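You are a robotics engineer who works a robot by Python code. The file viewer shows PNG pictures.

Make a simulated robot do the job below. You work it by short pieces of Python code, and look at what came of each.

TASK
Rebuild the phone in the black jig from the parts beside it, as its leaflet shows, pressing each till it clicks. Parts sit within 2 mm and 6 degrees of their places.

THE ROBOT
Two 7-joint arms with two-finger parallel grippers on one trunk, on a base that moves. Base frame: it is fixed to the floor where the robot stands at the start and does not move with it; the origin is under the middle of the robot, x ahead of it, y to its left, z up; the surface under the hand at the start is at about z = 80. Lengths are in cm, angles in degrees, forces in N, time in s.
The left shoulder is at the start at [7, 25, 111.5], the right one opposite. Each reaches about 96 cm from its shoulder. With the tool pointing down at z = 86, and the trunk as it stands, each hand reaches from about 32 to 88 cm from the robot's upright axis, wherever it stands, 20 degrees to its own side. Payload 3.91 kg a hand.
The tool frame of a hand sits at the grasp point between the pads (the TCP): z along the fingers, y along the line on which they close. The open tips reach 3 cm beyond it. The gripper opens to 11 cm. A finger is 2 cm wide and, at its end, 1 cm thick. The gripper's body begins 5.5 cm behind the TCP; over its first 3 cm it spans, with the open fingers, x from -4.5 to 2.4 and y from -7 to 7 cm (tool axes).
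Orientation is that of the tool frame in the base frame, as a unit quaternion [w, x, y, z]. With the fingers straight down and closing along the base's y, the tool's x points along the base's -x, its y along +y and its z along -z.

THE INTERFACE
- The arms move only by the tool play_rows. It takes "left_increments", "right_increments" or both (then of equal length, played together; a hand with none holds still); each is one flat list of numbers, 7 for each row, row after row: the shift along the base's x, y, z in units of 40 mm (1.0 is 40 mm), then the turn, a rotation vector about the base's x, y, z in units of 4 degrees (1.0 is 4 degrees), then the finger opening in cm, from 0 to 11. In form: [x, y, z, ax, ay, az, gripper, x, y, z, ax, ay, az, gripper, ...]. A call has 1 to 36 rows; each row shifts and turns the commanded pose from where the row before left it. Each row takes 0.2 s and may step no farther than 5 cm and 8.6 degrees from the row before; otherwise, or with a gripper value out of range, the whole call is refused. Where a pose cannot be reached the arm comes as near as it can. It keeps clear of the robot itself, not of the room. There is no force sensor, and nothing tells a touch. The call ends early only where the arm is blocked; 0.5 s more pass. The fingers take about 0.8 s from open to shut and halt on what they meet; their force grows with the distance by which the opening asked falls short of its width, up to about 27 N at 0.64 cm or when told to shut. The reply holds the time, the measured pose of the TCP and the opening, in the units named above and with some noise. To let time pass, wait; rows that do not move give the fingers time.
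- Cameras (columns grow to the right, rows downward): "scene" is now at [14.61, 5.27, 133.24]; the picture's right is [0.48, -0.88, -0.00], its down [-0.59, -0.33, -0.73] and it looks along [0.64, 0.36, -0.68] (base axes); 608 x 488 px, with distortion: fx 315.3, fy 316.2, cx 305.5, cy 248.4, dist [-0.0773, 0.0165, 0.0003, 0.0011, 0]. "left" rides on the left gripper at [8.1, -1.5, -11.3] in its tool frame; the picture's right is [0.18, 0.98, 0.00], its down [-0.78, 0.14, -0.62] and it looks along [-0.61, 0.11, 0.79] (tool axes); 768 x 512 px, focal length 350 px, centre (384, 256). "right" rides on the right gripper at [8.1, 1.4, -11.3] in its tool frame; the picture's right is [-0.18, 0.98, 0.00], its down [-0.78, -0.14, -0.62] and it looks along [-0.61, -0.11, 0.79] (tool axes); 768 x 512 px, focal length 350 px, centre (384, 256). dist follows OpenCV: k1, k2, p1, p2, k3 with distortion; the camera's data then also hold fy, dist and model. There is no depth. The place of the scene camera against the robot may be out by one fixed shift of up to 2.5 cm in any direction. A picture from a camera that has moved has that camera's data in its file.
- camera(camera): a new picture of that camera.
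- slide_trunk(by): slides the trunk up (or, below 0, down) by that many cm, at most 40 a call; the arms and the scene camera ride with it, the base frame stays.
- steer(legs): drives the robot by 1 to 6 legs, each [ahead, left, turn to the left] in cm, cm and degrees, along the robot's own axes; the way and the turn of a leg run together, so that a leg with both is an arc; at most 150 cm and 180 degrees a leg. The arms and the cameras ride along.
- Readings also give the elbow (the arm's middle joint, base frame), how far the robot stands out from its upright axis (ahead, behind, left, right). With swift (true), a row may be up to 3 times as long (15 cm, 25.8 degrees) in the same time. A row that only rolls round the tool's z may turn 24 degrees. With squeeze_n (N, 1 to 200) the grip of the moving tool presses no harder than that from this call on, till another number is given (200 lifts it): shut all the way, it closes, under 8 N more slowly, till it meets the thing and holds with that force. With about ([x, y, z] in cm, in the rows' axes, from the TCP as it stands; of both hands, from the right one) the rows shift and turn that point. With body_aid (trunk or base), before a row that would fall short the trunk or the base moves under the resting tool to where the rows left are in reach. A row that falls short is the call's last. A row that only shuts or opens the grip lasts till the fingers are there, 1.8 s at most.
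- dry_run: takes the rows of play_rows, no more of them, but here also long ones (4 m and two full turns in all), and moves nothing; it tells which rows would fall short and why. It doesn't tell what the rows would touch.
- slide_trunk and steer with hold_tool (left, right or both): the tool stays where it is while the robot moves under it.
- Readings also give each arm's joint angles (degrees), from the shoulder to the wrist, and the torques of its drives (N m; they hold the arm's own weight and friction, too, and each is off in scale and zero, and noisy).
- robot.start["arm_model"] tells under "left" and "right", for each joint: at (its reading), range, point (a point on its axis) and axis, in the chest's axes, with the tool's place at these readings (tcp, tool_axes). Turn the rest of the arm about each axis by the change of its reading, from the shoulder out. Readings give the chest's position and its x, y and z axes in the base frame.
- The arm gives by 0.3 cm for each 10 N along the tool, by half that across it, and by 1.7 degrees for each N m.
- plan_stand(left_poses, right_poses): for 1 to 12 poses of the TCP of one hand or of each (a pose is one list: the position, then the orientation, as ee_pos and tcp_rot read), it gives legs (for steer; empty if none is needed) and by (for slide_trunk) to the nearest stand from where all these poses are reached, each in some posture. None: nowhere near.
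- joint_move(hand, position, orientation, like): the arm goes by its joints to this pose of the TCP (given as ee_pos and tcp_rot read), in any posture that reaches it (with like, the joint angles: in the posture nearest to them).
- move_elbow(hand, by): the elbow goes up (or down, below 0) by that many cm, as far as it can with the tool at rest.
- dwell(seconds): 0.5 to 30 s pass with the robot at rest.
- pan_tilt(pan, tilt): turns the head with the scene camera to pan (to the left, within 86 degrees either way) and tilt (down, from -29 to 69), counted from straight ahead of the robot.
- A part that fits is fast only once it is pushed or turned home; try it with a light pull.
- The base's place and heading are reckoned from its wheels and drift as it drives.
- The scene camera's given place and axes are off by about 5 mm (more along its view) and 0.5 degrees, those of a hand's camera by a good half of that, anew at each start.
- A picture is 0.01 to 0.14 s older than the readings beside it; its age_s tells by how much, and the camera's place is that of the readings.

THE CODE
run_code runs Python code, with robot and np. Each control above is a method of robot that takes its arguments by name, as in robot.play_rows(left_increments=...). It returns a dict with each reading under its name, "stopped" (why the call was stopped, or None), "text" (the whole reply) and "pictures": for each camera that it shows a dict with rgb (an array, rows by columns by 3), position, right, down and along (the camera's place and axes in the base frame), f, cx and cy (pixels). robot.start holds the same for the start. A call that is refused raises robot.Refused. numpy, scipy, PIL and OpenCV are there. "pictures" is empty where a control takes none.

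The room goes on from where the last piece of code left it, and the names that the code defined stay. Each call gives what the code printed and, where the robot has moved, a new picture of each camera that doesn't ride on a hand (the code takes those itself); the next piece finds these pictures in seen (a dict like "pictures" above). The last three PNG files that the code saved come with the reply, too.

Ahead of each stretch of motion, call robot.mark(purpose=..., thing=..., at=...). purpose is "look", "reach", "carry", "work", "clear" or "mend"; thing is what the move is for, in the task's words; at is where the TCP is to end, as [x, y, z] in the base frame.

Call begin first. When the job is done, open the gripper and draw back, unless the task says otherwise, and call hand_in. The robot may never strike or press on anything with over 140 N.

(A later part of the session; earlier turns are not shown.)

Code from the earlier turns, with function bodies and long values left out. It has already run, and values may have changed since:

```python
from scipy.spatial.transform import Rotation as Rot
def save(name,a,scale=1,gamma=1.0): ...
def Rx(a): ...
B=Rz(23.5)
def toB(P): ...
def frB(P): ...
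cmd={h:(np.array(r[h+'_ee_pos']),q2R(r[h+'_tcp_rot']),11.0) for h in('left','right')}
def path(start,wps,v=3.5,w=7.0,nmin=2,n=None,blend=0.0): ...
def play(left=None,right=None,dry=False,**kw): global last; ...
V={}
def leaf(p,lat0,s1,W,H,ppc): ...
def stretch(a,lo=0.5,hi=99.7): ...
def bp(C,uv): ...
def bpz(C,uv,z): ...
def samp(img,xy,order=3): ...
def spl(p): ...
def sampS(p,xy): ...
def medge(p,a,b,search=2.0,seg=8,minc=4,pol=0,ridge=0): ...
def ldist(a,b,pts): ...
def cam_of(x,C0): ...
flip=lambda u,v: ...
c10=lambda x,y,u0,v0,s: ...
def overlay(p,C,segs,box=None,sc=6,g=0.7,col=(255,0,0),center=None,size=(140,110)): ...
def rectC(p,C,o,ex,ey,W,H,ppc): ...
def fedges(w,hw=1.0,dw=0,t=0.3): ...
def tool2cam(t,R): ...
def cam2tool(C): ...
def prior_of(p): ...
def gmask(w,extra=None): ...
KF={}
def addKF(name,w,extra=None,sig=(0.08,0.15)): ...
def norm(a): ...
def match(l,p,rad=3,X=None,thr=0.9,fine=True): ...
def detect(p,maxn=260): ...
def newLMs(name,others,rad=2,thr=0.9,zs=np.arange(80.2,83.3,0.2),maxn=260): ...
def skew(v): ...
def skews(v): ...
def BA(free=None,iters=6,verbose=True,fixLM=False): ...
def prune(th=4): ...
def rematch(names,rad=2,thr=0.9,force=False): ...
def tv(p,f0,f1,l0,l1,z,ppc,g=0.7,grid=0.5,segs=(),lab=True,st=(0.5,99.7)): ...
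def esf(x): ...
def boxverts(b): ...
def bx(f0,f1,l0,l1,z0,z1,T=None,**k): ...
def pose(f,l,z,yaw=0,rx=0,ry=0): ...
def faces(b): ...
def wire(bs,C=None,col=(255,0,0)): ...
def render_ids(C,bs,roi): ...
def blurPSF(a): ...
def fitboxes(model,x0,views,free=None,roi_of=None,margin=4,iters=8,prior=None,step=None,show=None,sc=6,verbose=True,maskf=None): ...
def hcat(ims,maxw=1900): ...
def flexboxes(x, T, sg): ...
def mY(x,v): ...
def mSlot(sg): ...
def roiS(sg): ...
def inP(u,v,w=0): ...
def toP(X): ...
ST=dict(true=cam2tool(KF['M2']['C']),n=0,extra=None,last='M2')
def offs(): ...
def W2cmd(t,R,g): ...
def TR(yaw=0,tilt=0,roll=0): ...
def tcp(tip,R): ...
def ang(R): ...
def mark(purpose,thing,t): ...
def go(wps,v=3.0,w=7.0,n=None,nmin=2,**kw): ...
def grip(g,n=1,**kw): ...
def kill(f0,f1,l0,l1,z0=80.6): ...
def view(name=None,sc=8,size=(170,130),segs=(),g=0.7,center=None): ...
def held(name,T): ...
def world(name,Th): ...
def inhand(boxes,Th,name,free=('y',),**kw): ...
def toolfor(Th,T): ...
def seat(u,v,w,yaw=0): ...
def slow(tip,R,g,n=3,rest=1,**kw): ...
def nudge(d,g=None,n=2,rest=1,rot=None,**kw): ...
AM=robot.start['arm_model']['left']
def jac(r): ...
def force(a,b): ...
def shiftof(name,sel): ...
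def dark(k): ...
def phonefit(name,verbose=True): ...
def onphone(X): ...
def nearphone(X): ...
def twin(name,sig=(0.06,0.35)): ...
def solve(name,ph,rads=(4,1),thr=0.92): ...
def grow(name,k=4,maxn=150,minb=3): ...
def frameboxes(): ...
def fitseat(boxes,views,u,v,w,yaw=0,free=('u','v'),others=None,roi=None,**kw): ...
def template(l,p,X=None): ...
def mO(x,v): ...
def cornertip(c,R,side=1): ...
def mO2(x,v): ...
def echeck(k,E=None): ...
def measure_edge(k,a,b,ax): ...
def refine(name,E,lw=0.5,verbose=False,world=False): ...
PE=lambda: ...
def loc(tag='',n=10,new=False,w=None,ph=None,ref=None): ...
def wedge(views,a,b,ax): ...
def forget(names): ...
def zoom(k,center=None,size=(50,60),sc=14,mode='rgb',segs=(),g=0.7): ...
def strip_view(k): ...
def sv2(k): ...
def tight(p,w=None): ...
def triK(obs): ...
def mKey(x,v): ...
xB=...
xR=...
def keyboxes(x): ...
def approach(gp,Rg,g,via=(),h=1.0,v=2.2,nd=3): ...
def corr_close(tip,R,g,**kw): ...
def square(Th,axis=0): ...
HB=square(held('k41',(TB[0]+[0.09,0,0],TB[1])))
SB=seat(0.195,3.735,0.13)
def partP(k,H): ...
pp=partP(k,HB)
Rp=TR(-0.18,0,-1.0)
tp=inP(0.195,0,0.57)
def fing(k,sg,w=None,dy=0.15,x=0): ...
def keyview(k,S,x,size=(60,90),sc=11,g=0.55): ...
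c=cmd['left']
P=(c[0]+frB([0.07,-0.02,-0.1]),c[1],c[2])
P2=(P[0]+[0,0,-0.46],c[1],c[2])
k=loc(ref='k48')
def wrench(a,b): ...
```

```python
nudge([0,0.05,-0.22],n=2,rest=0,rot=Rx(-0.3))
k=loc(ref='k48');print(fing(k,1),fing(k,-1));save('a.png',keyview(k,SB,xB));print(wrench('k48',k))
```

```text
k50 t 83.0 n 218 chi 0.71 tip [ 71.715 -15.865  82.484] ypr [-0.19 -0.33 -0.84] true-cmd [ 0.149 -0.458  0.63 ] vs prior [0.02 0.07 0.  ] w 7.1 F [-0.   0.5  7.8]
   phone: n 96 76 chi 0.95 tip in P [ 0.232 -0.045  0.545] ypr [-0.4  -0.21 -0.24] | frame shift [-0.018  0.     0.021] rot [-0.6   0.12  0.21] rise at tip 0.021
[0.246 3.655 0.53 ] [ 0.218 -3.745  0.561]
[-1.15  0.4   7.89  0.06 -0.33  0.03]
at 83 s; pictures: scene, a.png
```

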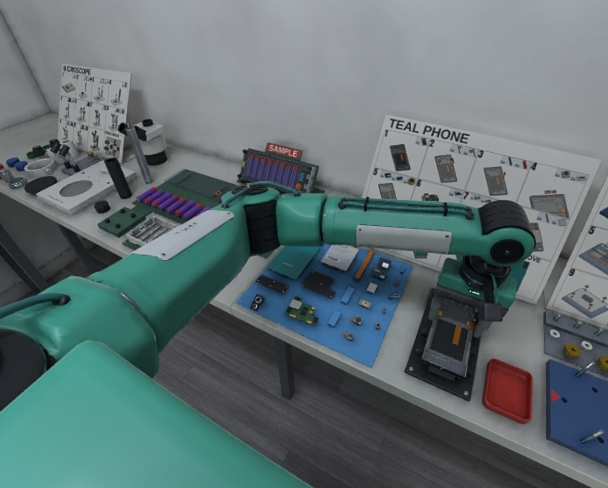

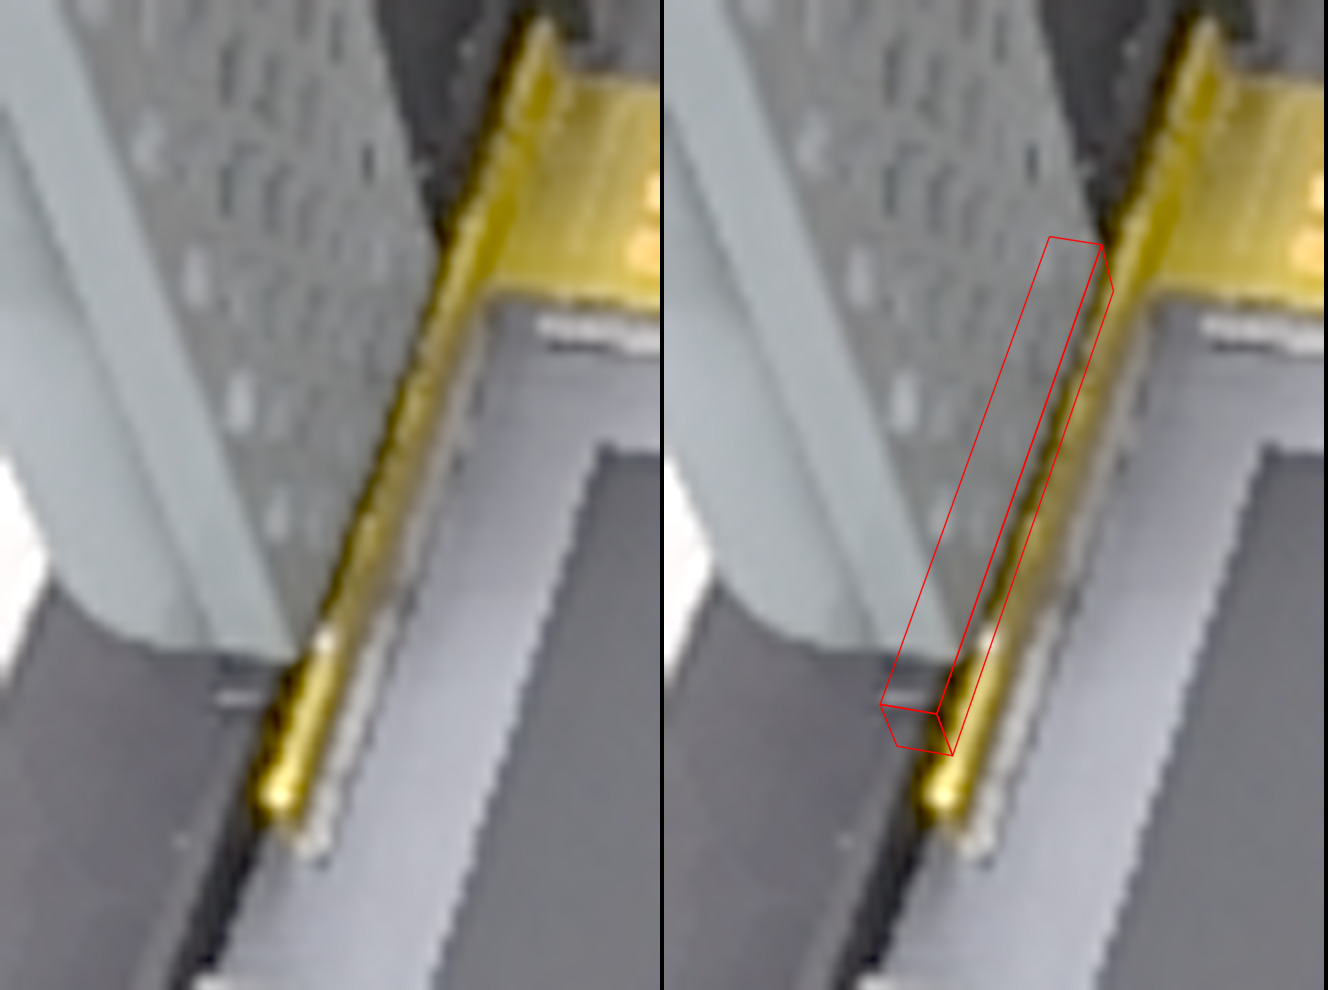

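```python
print({k:(KF[k]['C'][1].round(1)) for k in KF if not k.endswith('p')})
save('a.png',KF['k50']['rgb'][::-1,::-1],2,0.8)
save('b.png',stretch(leaf(V['C'],12,32,44,32,36)))
save('c.png',KF['M1']['rgb'][::-1,::-1],2,0.8)
```

```text
{'J1': array([ 69.5, -22.9,  99.3]), 'J2': array([ 61.9, -15.6,  98.7]), 'M1': array([67.1, -5.9, 98.4]), 'M2': array([62. ,  3.6, 97.1]), 'A': array([ 81.4, -15.2, 104.8]), 'B': array([ 75.8, -10.2,  97.6]), 'C': array([73.2, -4.1, 90.2]), 'k1': array([61.9,  4. , 95.4]), 'k2': array([62. ,  4. , 95.4]), 'k3': array([62.1,  4.1, 95.4]), 'k4': array([62.1,  3.2, 97.4]), 'k5': array([ 64. , -13.4,  97.1]), 'k6': array([ 64.1, -13.4,  96.5]), 'k7': array([ 64. , -13.4,  96.4]), 'k8': array([ 64. , -13.4,  96.4]), 'k9': array([ 64. , -13.4,  96.2]), 'k10': array([ 64. , -13.5,  96.4]), 'k11': array([ 64.1, -13.4,  96.3]), 'k12': array([ 63. , -11.7,  97.6]), 'k13': array([54.5, -3. , 95.3]), 'k14': array([50.1,  2.7, 91.3]), 'k15': array([50.2,  2.9, 90. ]), 'k16': array([50.2,  2.8, 90.3]), 'k17': array([50.5,  1.8, 92.2]), 'k18': array([50.3,  2.6, 91.4]), 'k19': array([50. ,  4.3, 90.1]), 'k20': array([50. ,  4.4, 90.1]), 'k21': array([ 58.9, -20.4,  91.8]), 'k22': array([ 58.9, -20.5,  91.3]), 'k23': array([ 58.9, -20.6,  91. ]), 'k24': array([ 58.9, -20.6,  90.8]), 'k25': array([ 58.9, -20.5,  90.9]), 'k26': array([ 58.9, -20.4,  91.1]), 'k27': array([ 59. , -20.5,  91.1]), 'k28': array([ 58.9, -20.6,  90.9]), 'k29': array([ 59.3, -20.1,  91.5]), 'k30': array([ 59.3, -19.9,  91.1]), 'k31': array([ 59.2, -20. ,  91. ]), 'k32': array([ 59.3, -20.3,  91.6]), 'k33': array([ 60.4, -20.7,  91. ]), 'k34': array([ 60.4, -20.7,  90.8]), 'k35': array([ 60.4, -20.6,  90.8]), 'k36': array([ 59.1, -20.6,  91.1]), 'k37': array([ 59. , -20.7,  91.1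]), 'k38': array([ 59.1, -20.7,  91.2]), 'k39': array([ 71.9, -10.7,  98.1]), 'k40': array([74.6, -4.5, 95.4]), 'k41': array([74.7, -4.5, 95.4]), 'k42': array([ 64.1, -13.3,  96.9]), 'k43': array([ 63.7, -13.3,  96.9]), 'k44': array([ 63.8, -13.1,  96.5]), 'k45': array([ 63.7, -13.1,  96.4]), 'k46': array([ 63.7, -13.1,  96.4]), 'k47': array([ 63.5, -13.3,  96.3]), 'k48': array([ 64. , -16.7,  96.9]), 'k49': array([ 64. , -16.8,  96.8]), 'k50': array([ 64.1, -16.8,  96.7])}
at 83 s; pictures: a.png, b.png, c.png
```

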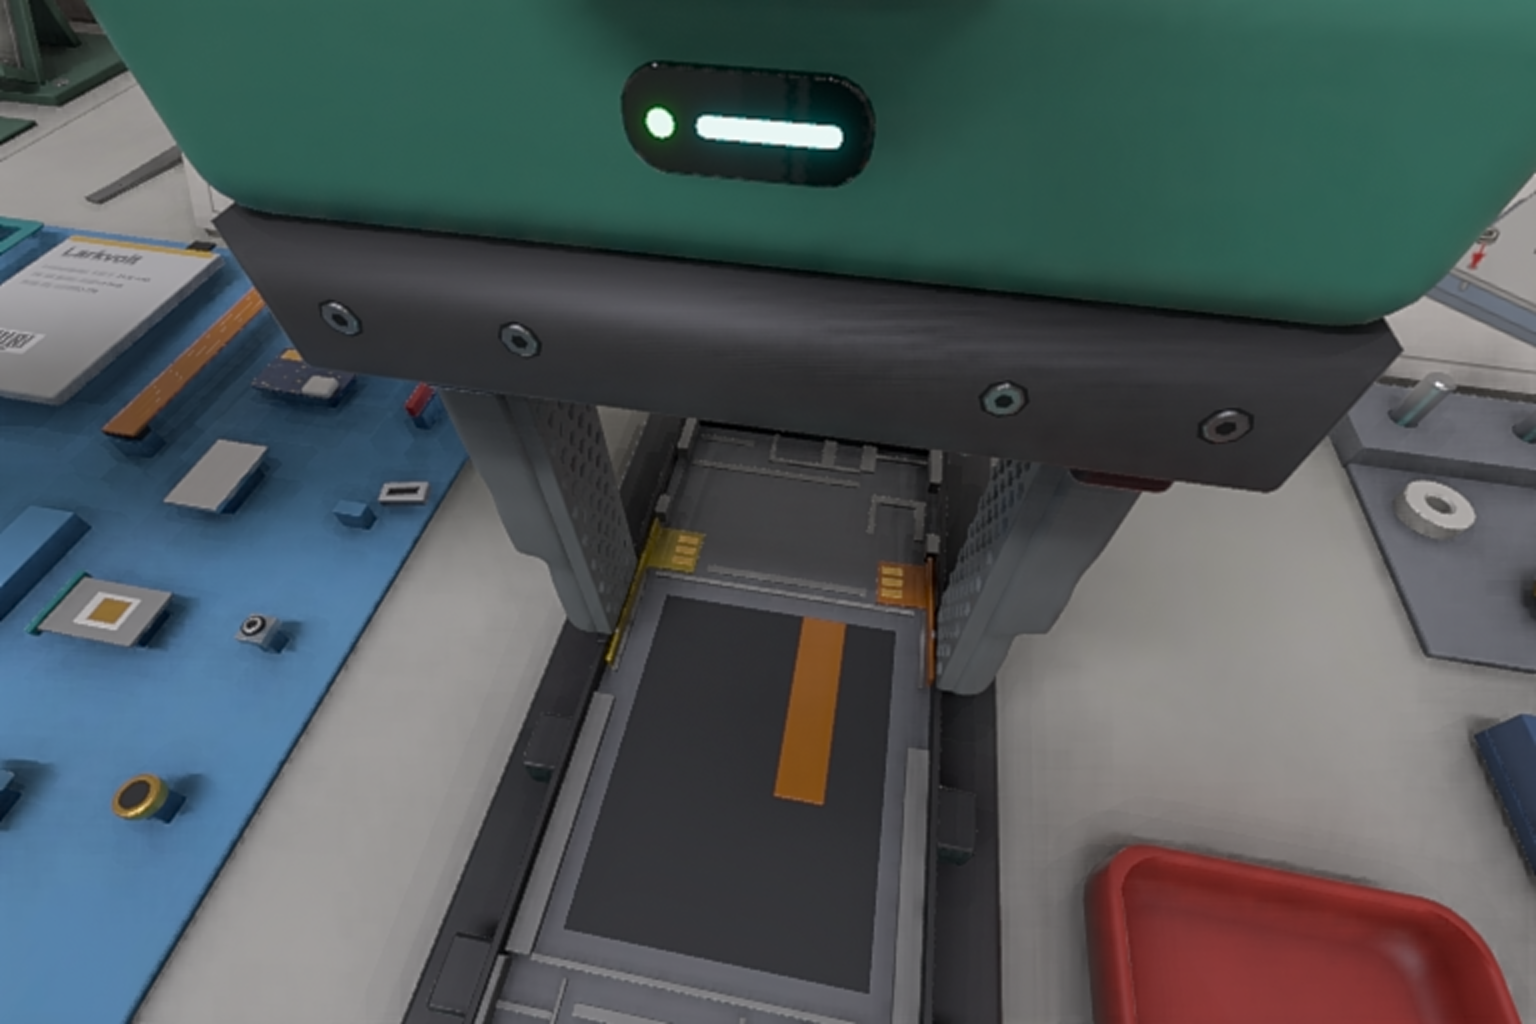

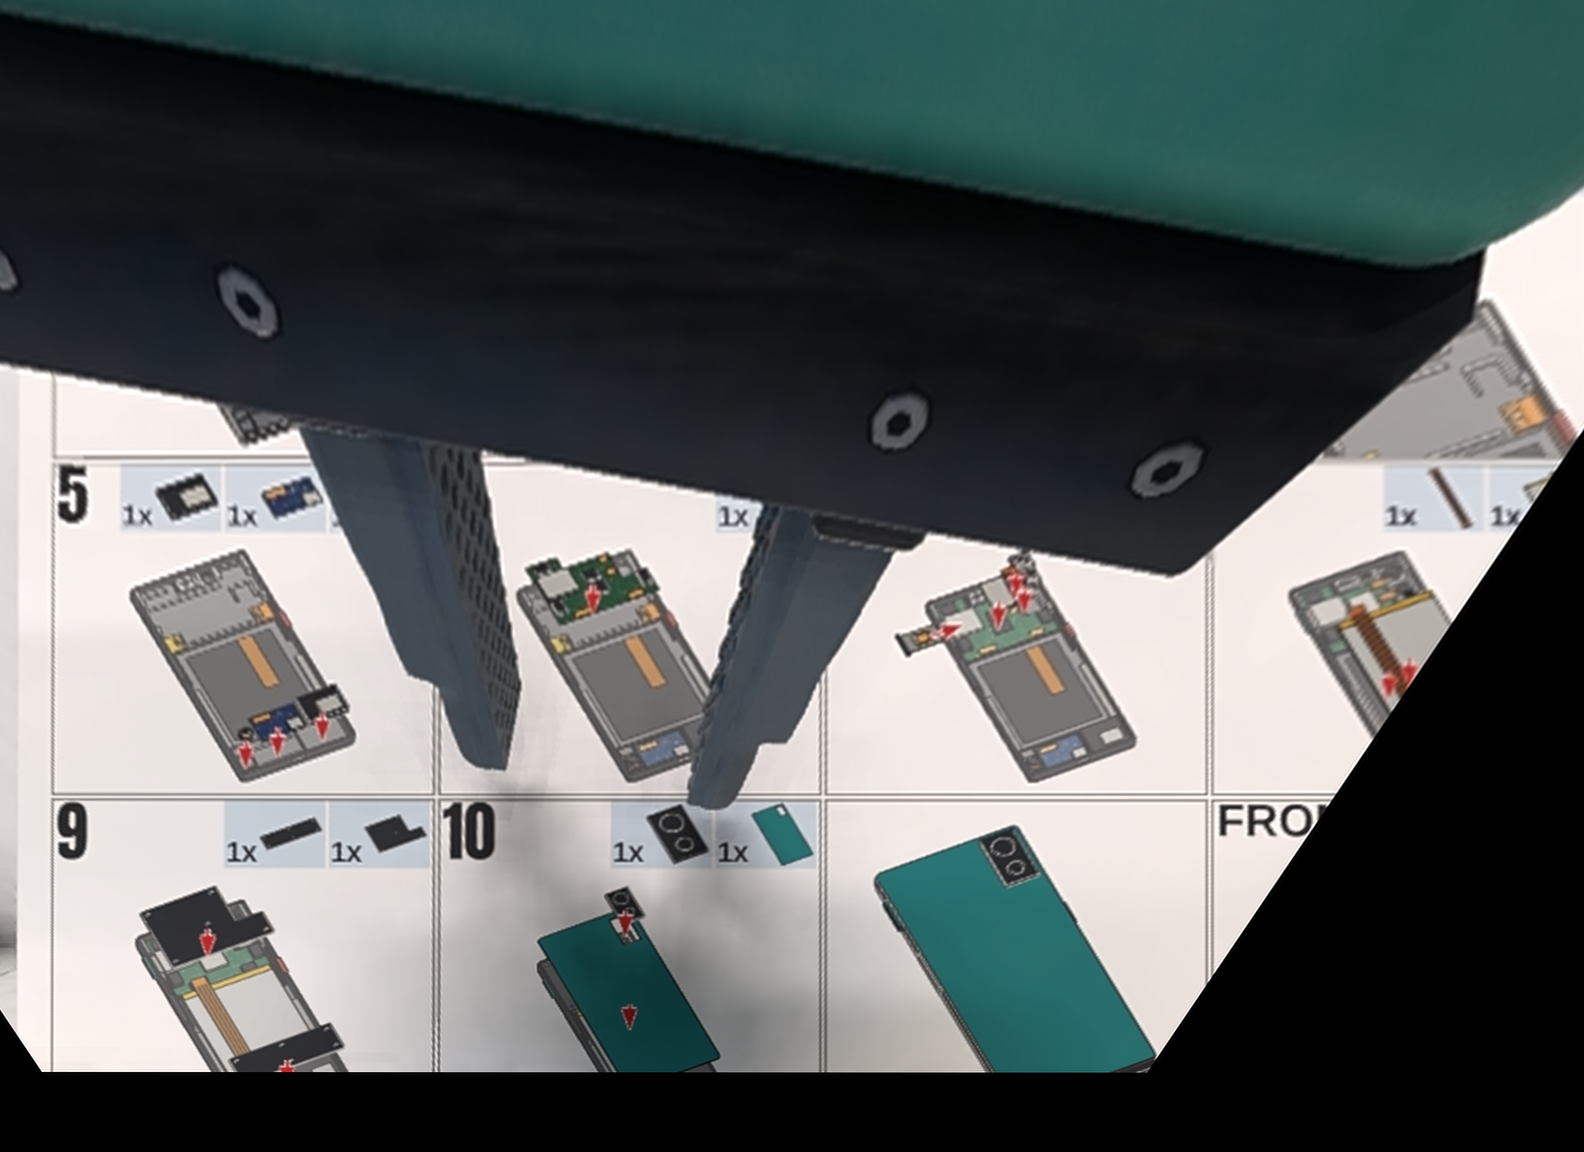

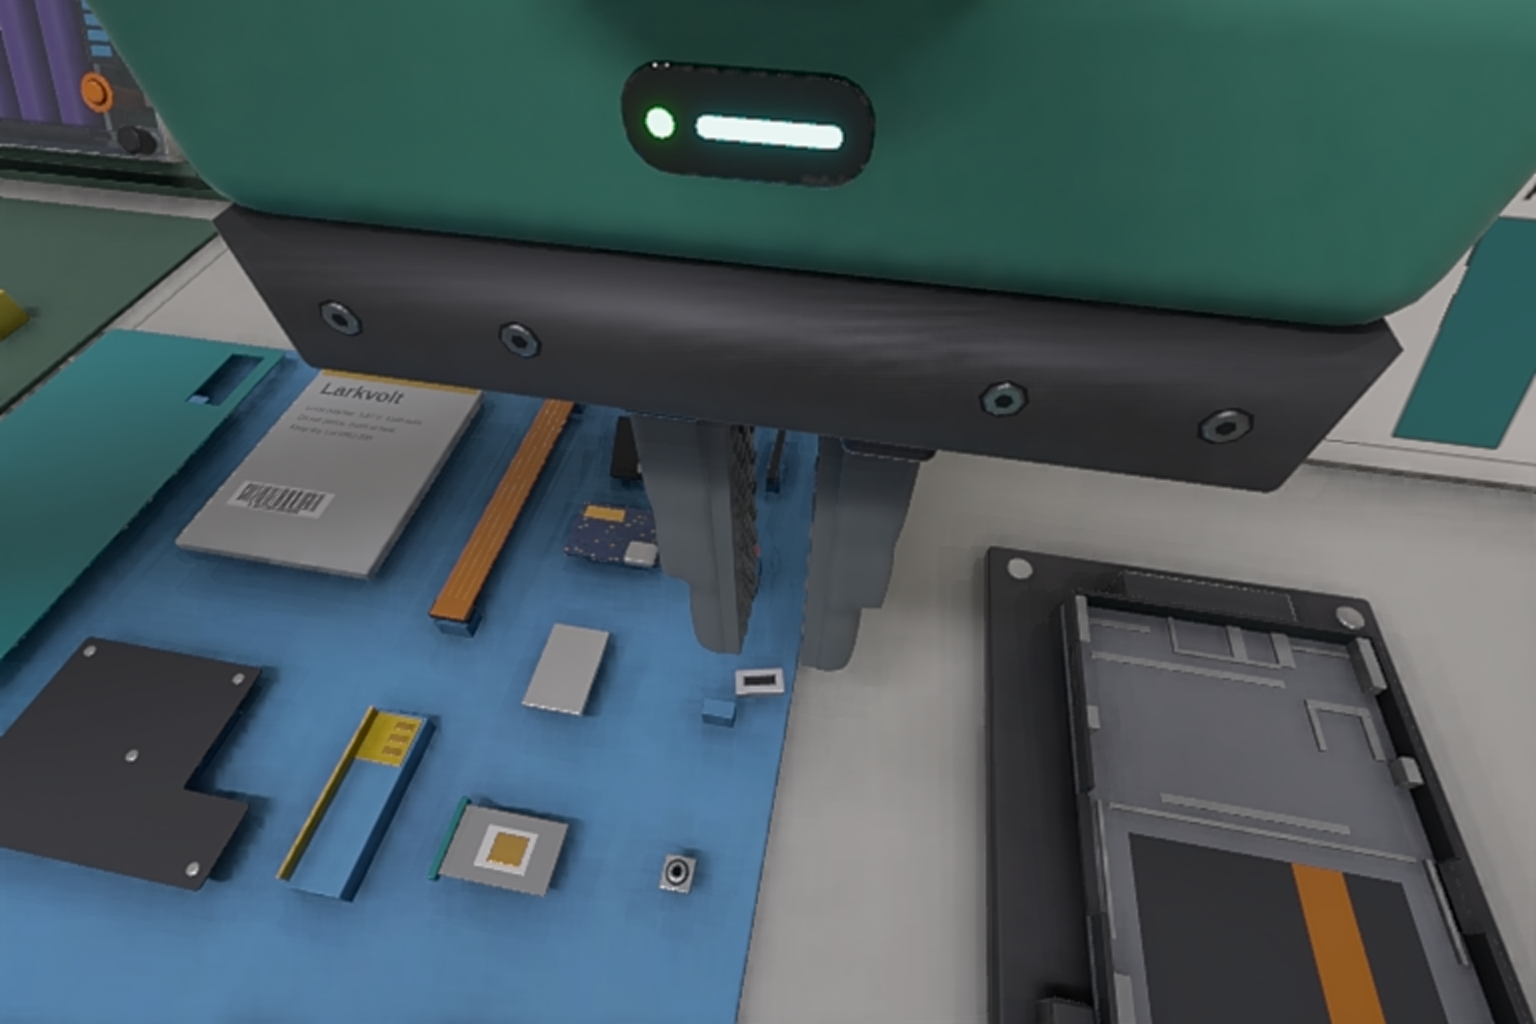

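```python
save('a.png',V['A']['rgb'][::-1,::-1],2,1)
save('b.png',V['B']['rgb'][::-1,::-1],2,1)
save('c.png',KF['J2']['rgb'][::-1,::-1],2,0.8)
print(KF['k48']['tip'],KF['k48']['cmd'][0],KF['k47']['tip'])
for k in ['k42','k43','k44','k45','k46','k47','k48','k49','k50']:
    p=KF[k];t,R=cam2tool(p['C']);print(k,(t-toB(p['cmd'][0])).round(2),toP(KF[k+'p']['tip']).round(3),ang(R).round(2),p['w'])
```

```text
[ 71.60591198 -15.81709608  82.6696223 ] [71.72641514 14.38494491 85.63406396] [ 71.32961074 -12.0963935   82.21190569]
k42 [ 0.3  -0.41  0.07] [0.333 3.678 0.871] [-0.32 -0.05  0.32] 0.16
k43 [ 0.31 -0.43  0.11] [0.094 3.724 0.891] [0.7  0.51 0.19] 0.16
k44 [ 0.31 -0.33  0.14] [0.096 3.797 0.434] [ 0.68  0.22 -0.43] 0.16
k45 [ 0.27 -0.28  0.23] [0.051 3.775 0.404] [ 0.7   0.34 -0.45] 0.16
k46 [ 0.23 -0.25  0.18] [0.04  3.756 0.401] [ 0.74  0.44 -0.44] 0.16
k47 [ 0.07 -0.37  0.08] [-0.167  3.736  0.298] [ 0.73  0.46 -0.29] 0.76
k48 [ 0.11 -0.36  0.04] [0.109 0.011 0.756] [-0.14 -0.41 -0.89] 7.12
k49 [ 0.14 -0.42  0.51] [ 0.212 -0.077  0.6  ] [-0.12 -0.25 -0.81] 7.13
k50 [ 0.15 -0.46  0.63] [ 0.232 -0.045  0.545] [-0.19 -0.33 -0.84] 7.1
at 83 s; pictures: a.png, b.png, c.png
```

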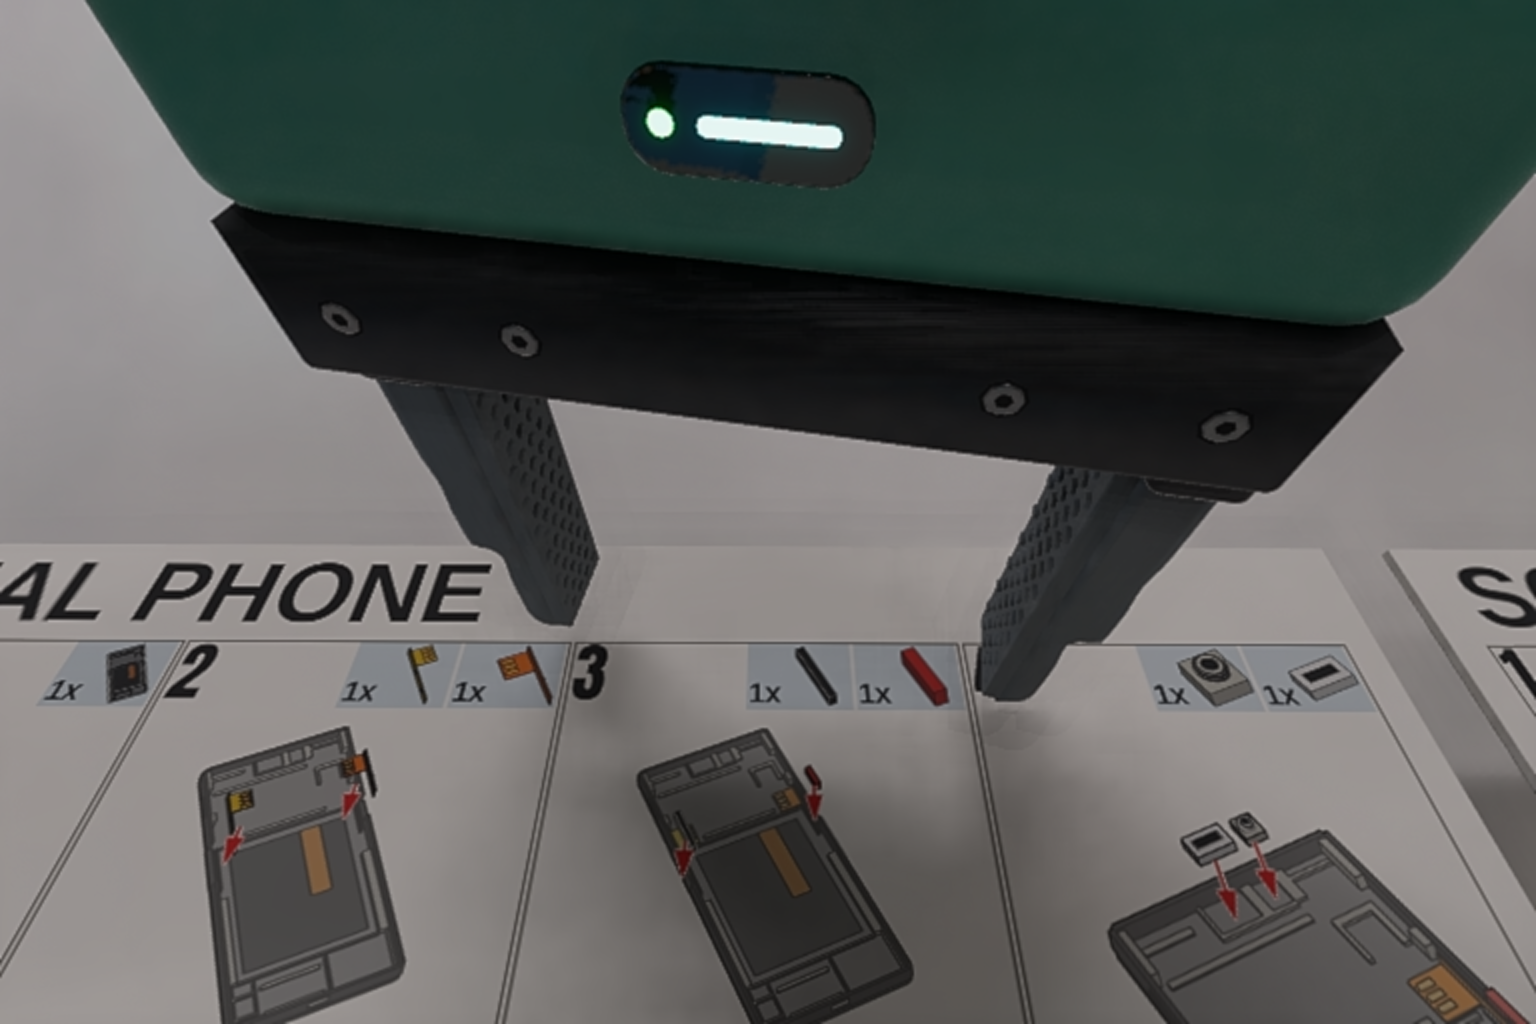

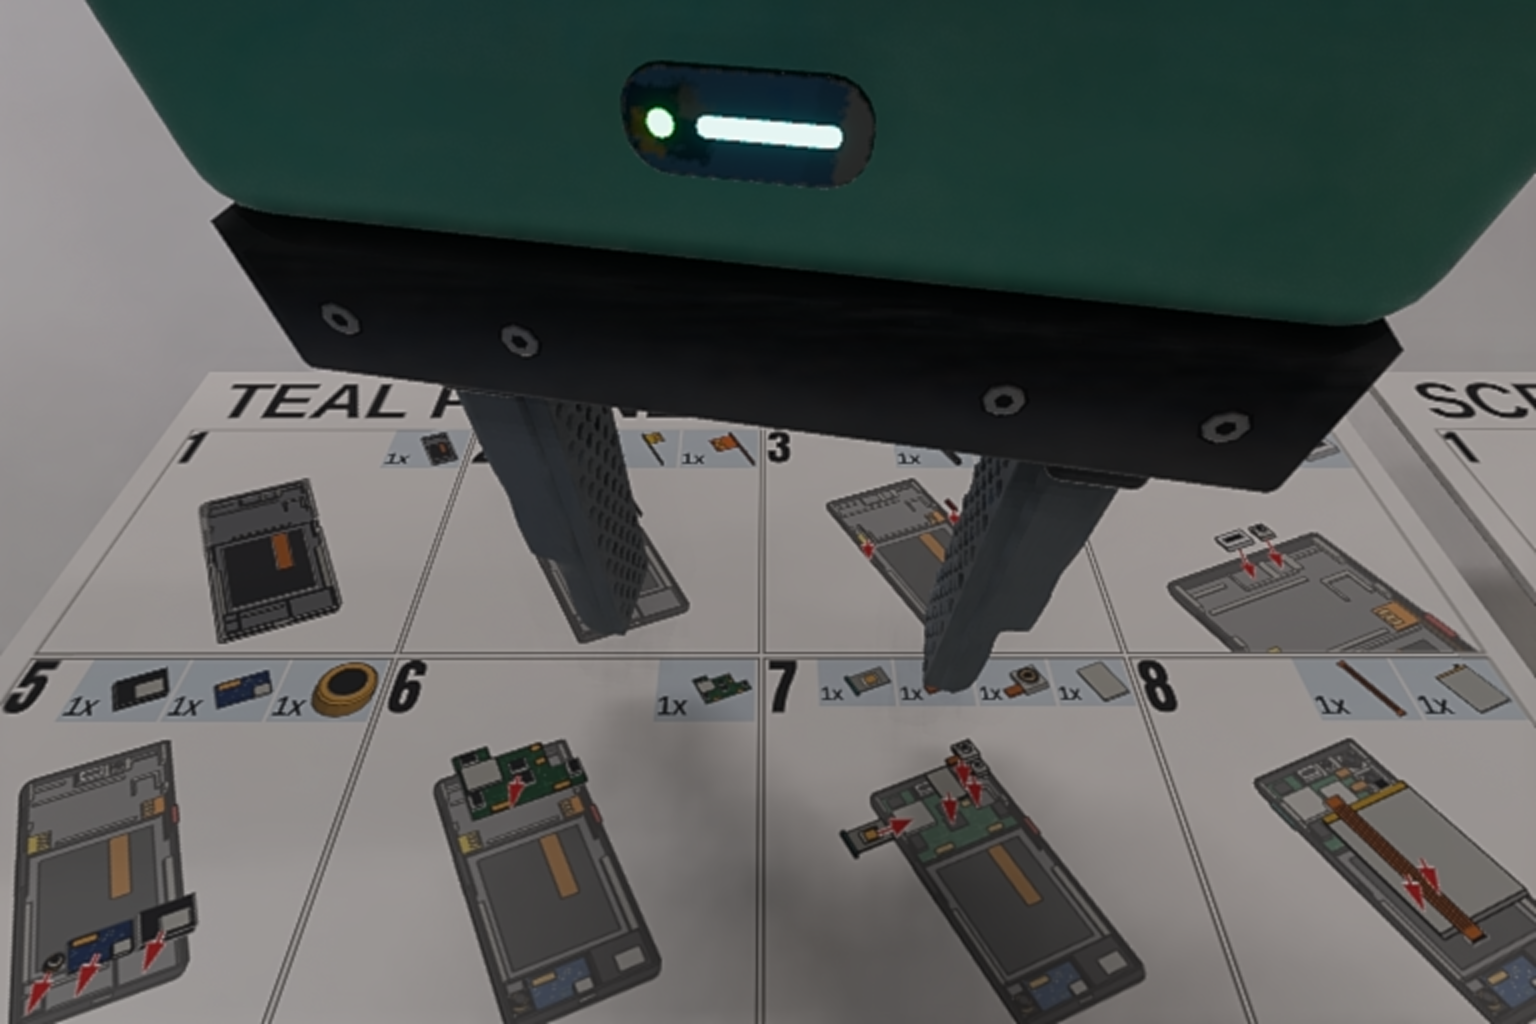

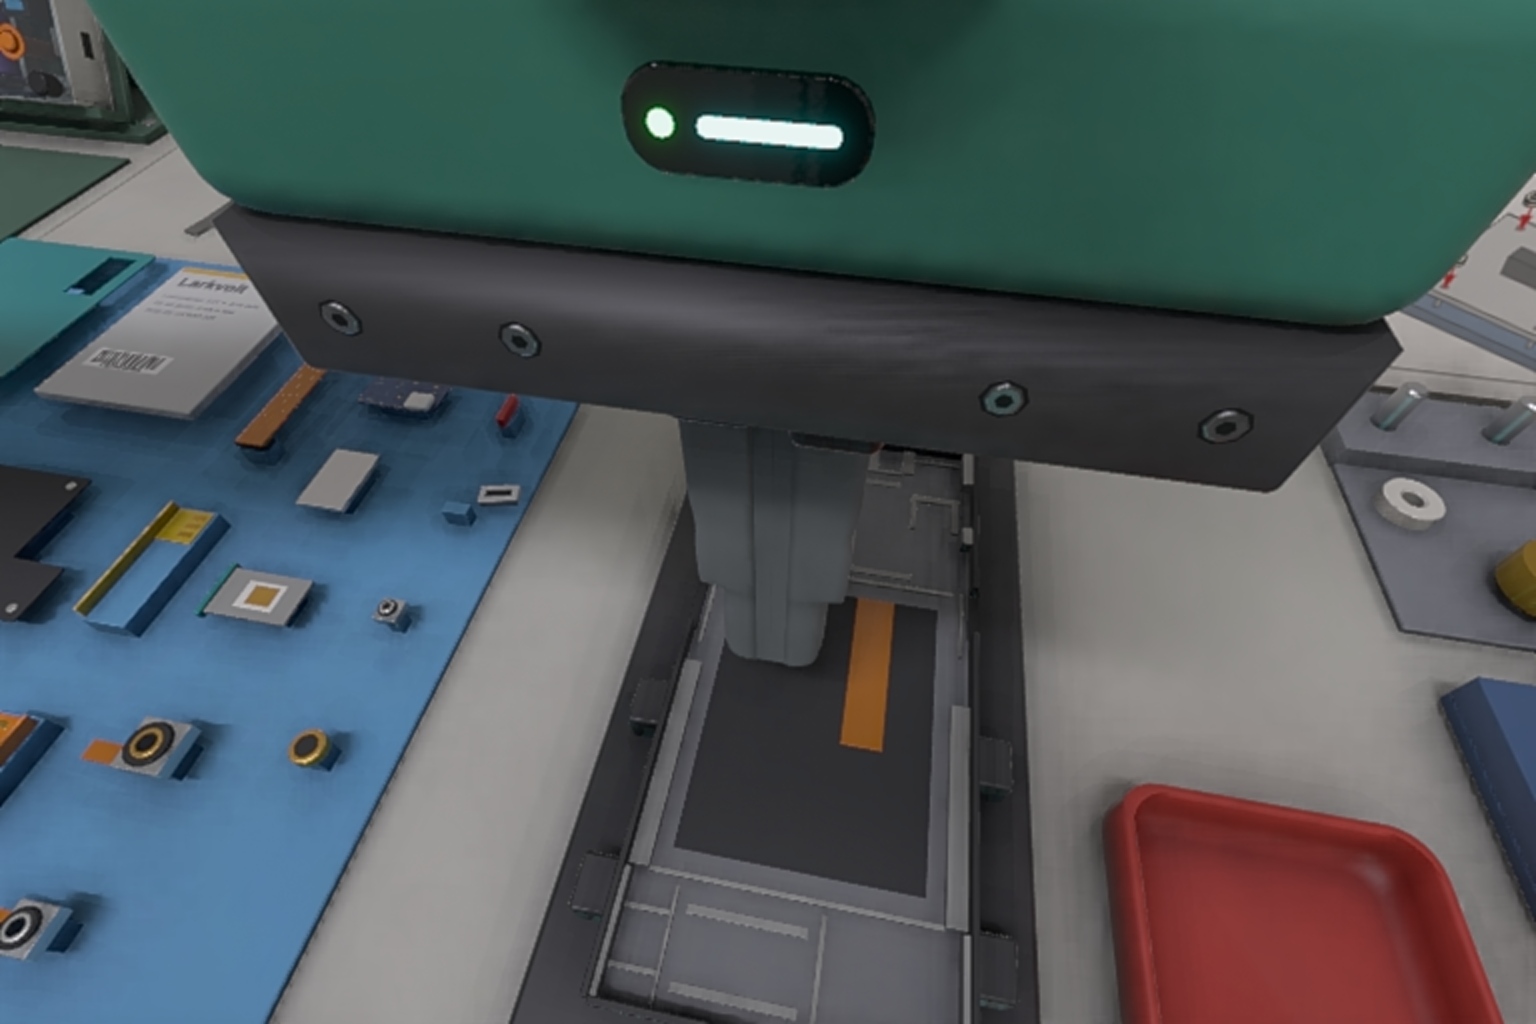

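```python
def useoff(k):
    ST['true']=cam2tool(KF[k]['C']);ST['cmd']=KF[k]['cmd']
useoff('k48p')
RK=pose(xR['f'],xR['l'],xR['z'],xR.get('yaw',0));print(xR)
Rr=TR(0,12,0);gR=cornertip([xR['f']-0.40,xR['l'],xR['z']+xR['H']-0.27],Rr)
mark('clear','volume key',tcp(inP(0.3,0,2.2),TR()))
mid=np.array([74.6,-13.0,84.6])
go([(inP(0.2,0,1.6),TR(0,0,-0.5),7.1),(mid,TR(0,4,0),5.0)],v=1.6)
k=loc(new=True)
save('a.png',KF[k]['rgb'][::-1,::-1],2,0.8)
save('b.png',keyview(k,SB,xB))
```

```text
{'f': 78.07156932533428, 'l': -3.4228864156659893, 'z': 81.09, 'yaw': 0.5450004522695748, 'L': 1.235, 'W': 0.245, 'H': 0.375, 'pf': -0.006333789111204832, 'pl': -0.019801071509214806, 'pL': 0.9787001165003061, 'pW': 0.489501267453694, 'zm': 80.39160561994757}
k51 t 84.7 n 262 chi 0.90 tip [ 74.691 -13.016  84.744] ypr [ 0.16  4.09 -0.13] true-cmd [ 0.203 -0.371  0.183] vs prior [-0.02 -0.03  0.01] w 5.0 F 
   phone: n 58 49 chi 0.85 tip in P [3.204 2.759 2.832] ypr [-0.18  4.17 -0.18] | frame shift [-0.008  0.045 -0.005] rot [0.05 0.08 0.34] rise at tip -0.006
   new landmarks 78 ['k46', 'k50', 'k12', 'k39'] 1095
   new landmarks 30 ['k46p', 'k50p', 'k39p', 'J2p'] 1125
at 85 s; pictures: scene, a.png, b.png
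```

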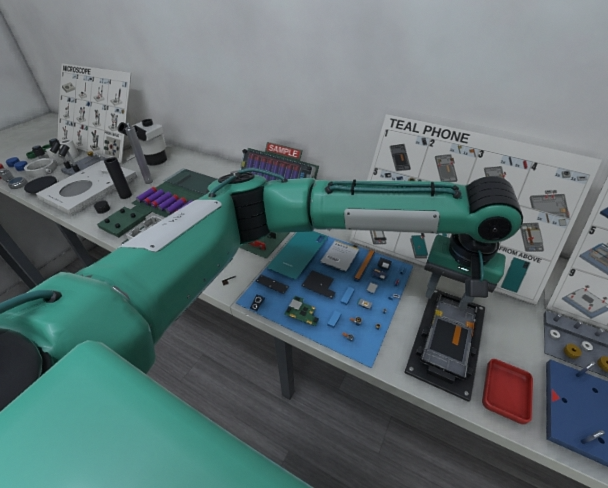

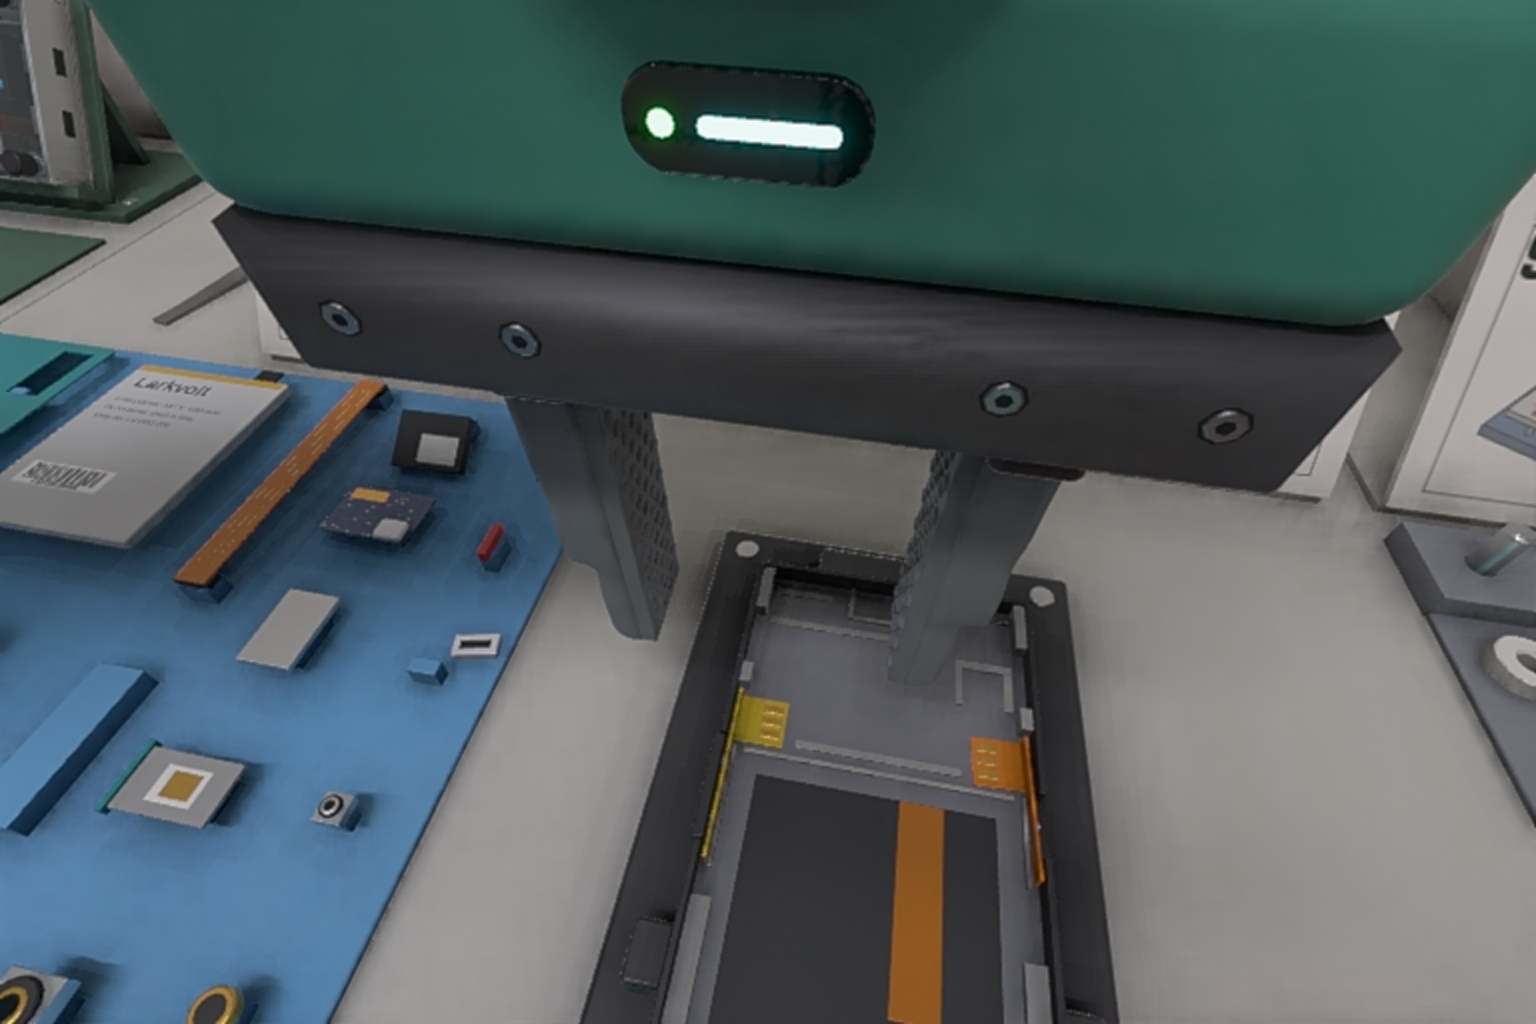

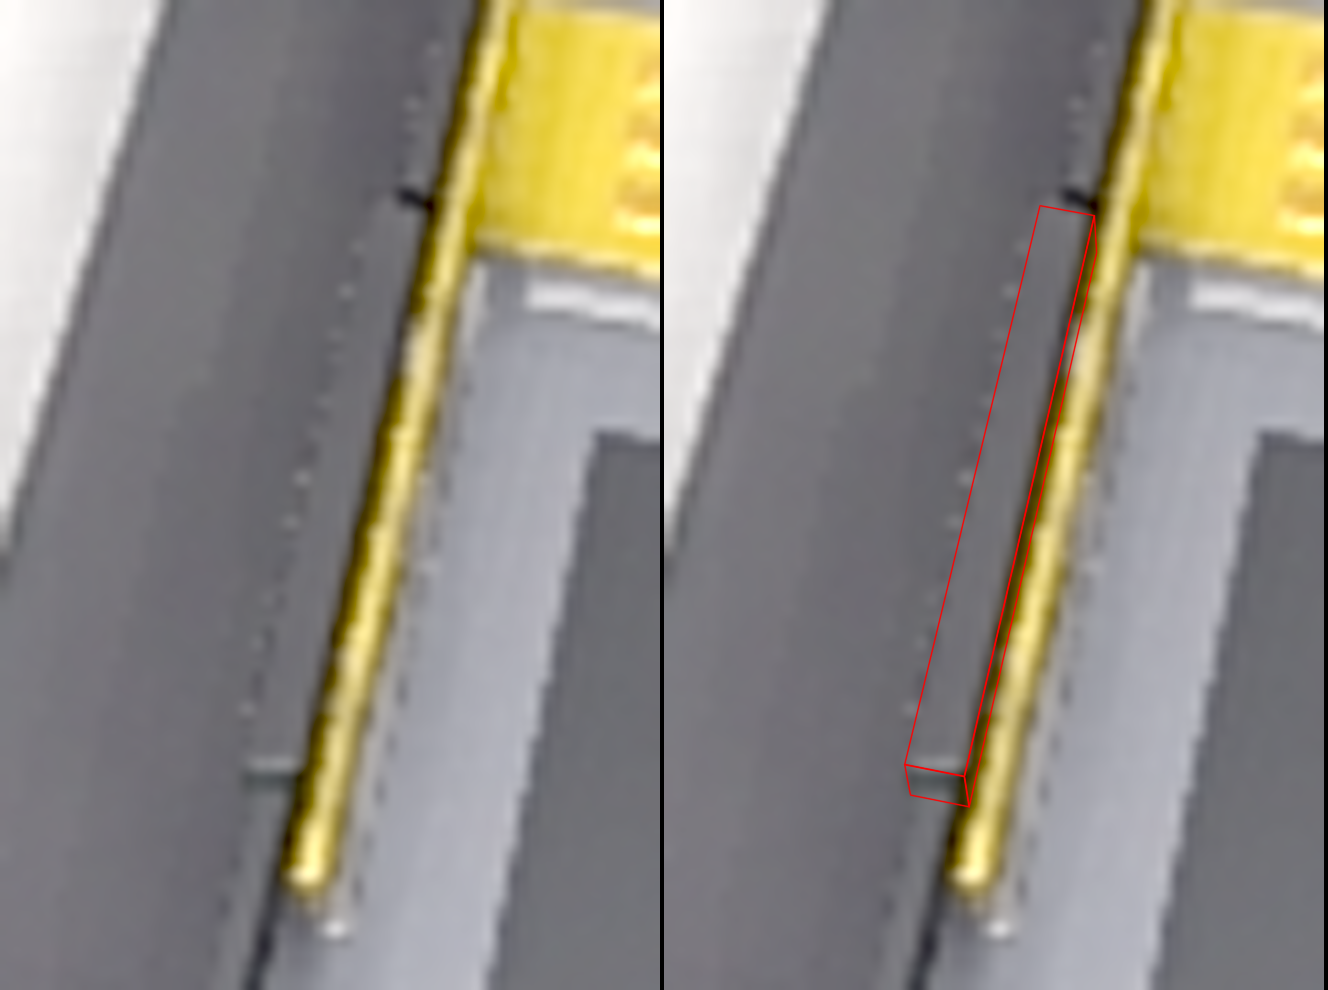

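```python
mark('reach','red power key',tcp(gR,Rr))
useoff('k51')
go([(gR+[-0.6,-1.6,2.2],TR(0.3,10,0),1.6),(gR+[0,0,1.2],TR(0.5,12,0),1.0),(gR+[0,0,0.45],TR(0.5,12,0),1.0)],v=2.0)
k=loc(new=True)
xr=fitboxes(lambda x,v:[bx(-x['L']/2,x['L']/2,-x['W']/2,x['W']/2,0,x['H'],pose(x['f'],x['l'],x['z'],x['yaw'])),bx(x['f']+x['pf']-x['pL']/2,x['f']+x['pf']+x['pL']/2,x['l']+x['pl']-x['pW']/2,x['l']+x['pl']+x['pW']/2,x['zm'],x['z'])],xR,[k,'k51','k39','k40'],free=['f','l','yaw','L','W','H'],show='b.png',sc=8,maskf=tight)
save('a.png',view(k,segs=wire(keyboxes(xR)(RK),KF[k]['C'])))
```

```text
k52 t 87.1 n 189 chi 0.92 tip [78.579 -3.476 81.796] ypr [ 0.55 11.75  0.09] true-cmd [ 0.17  -0.429  0.134] vs prior [-0.03 -0.12 -0.05] w 0.99 F 
   new landmarks 84 ['k41', 'k39', 'M1', 'k51'] 1209
   new landmarks 39 ['M1p', 'k39p', 'k51p', 'k46p'] 1248
rms {'k52': 6.4, 'k51': 5.1, 'k39': 7.7, 'k40': 8.5} f=78.084(0.004) l=-3.434(0.002) yaw=0.045(0.240) L=1.233(0.008) W=0.248(0.004) H=0.382(0.007)
at 87 s; pictures: scene, b.png, a.png
```

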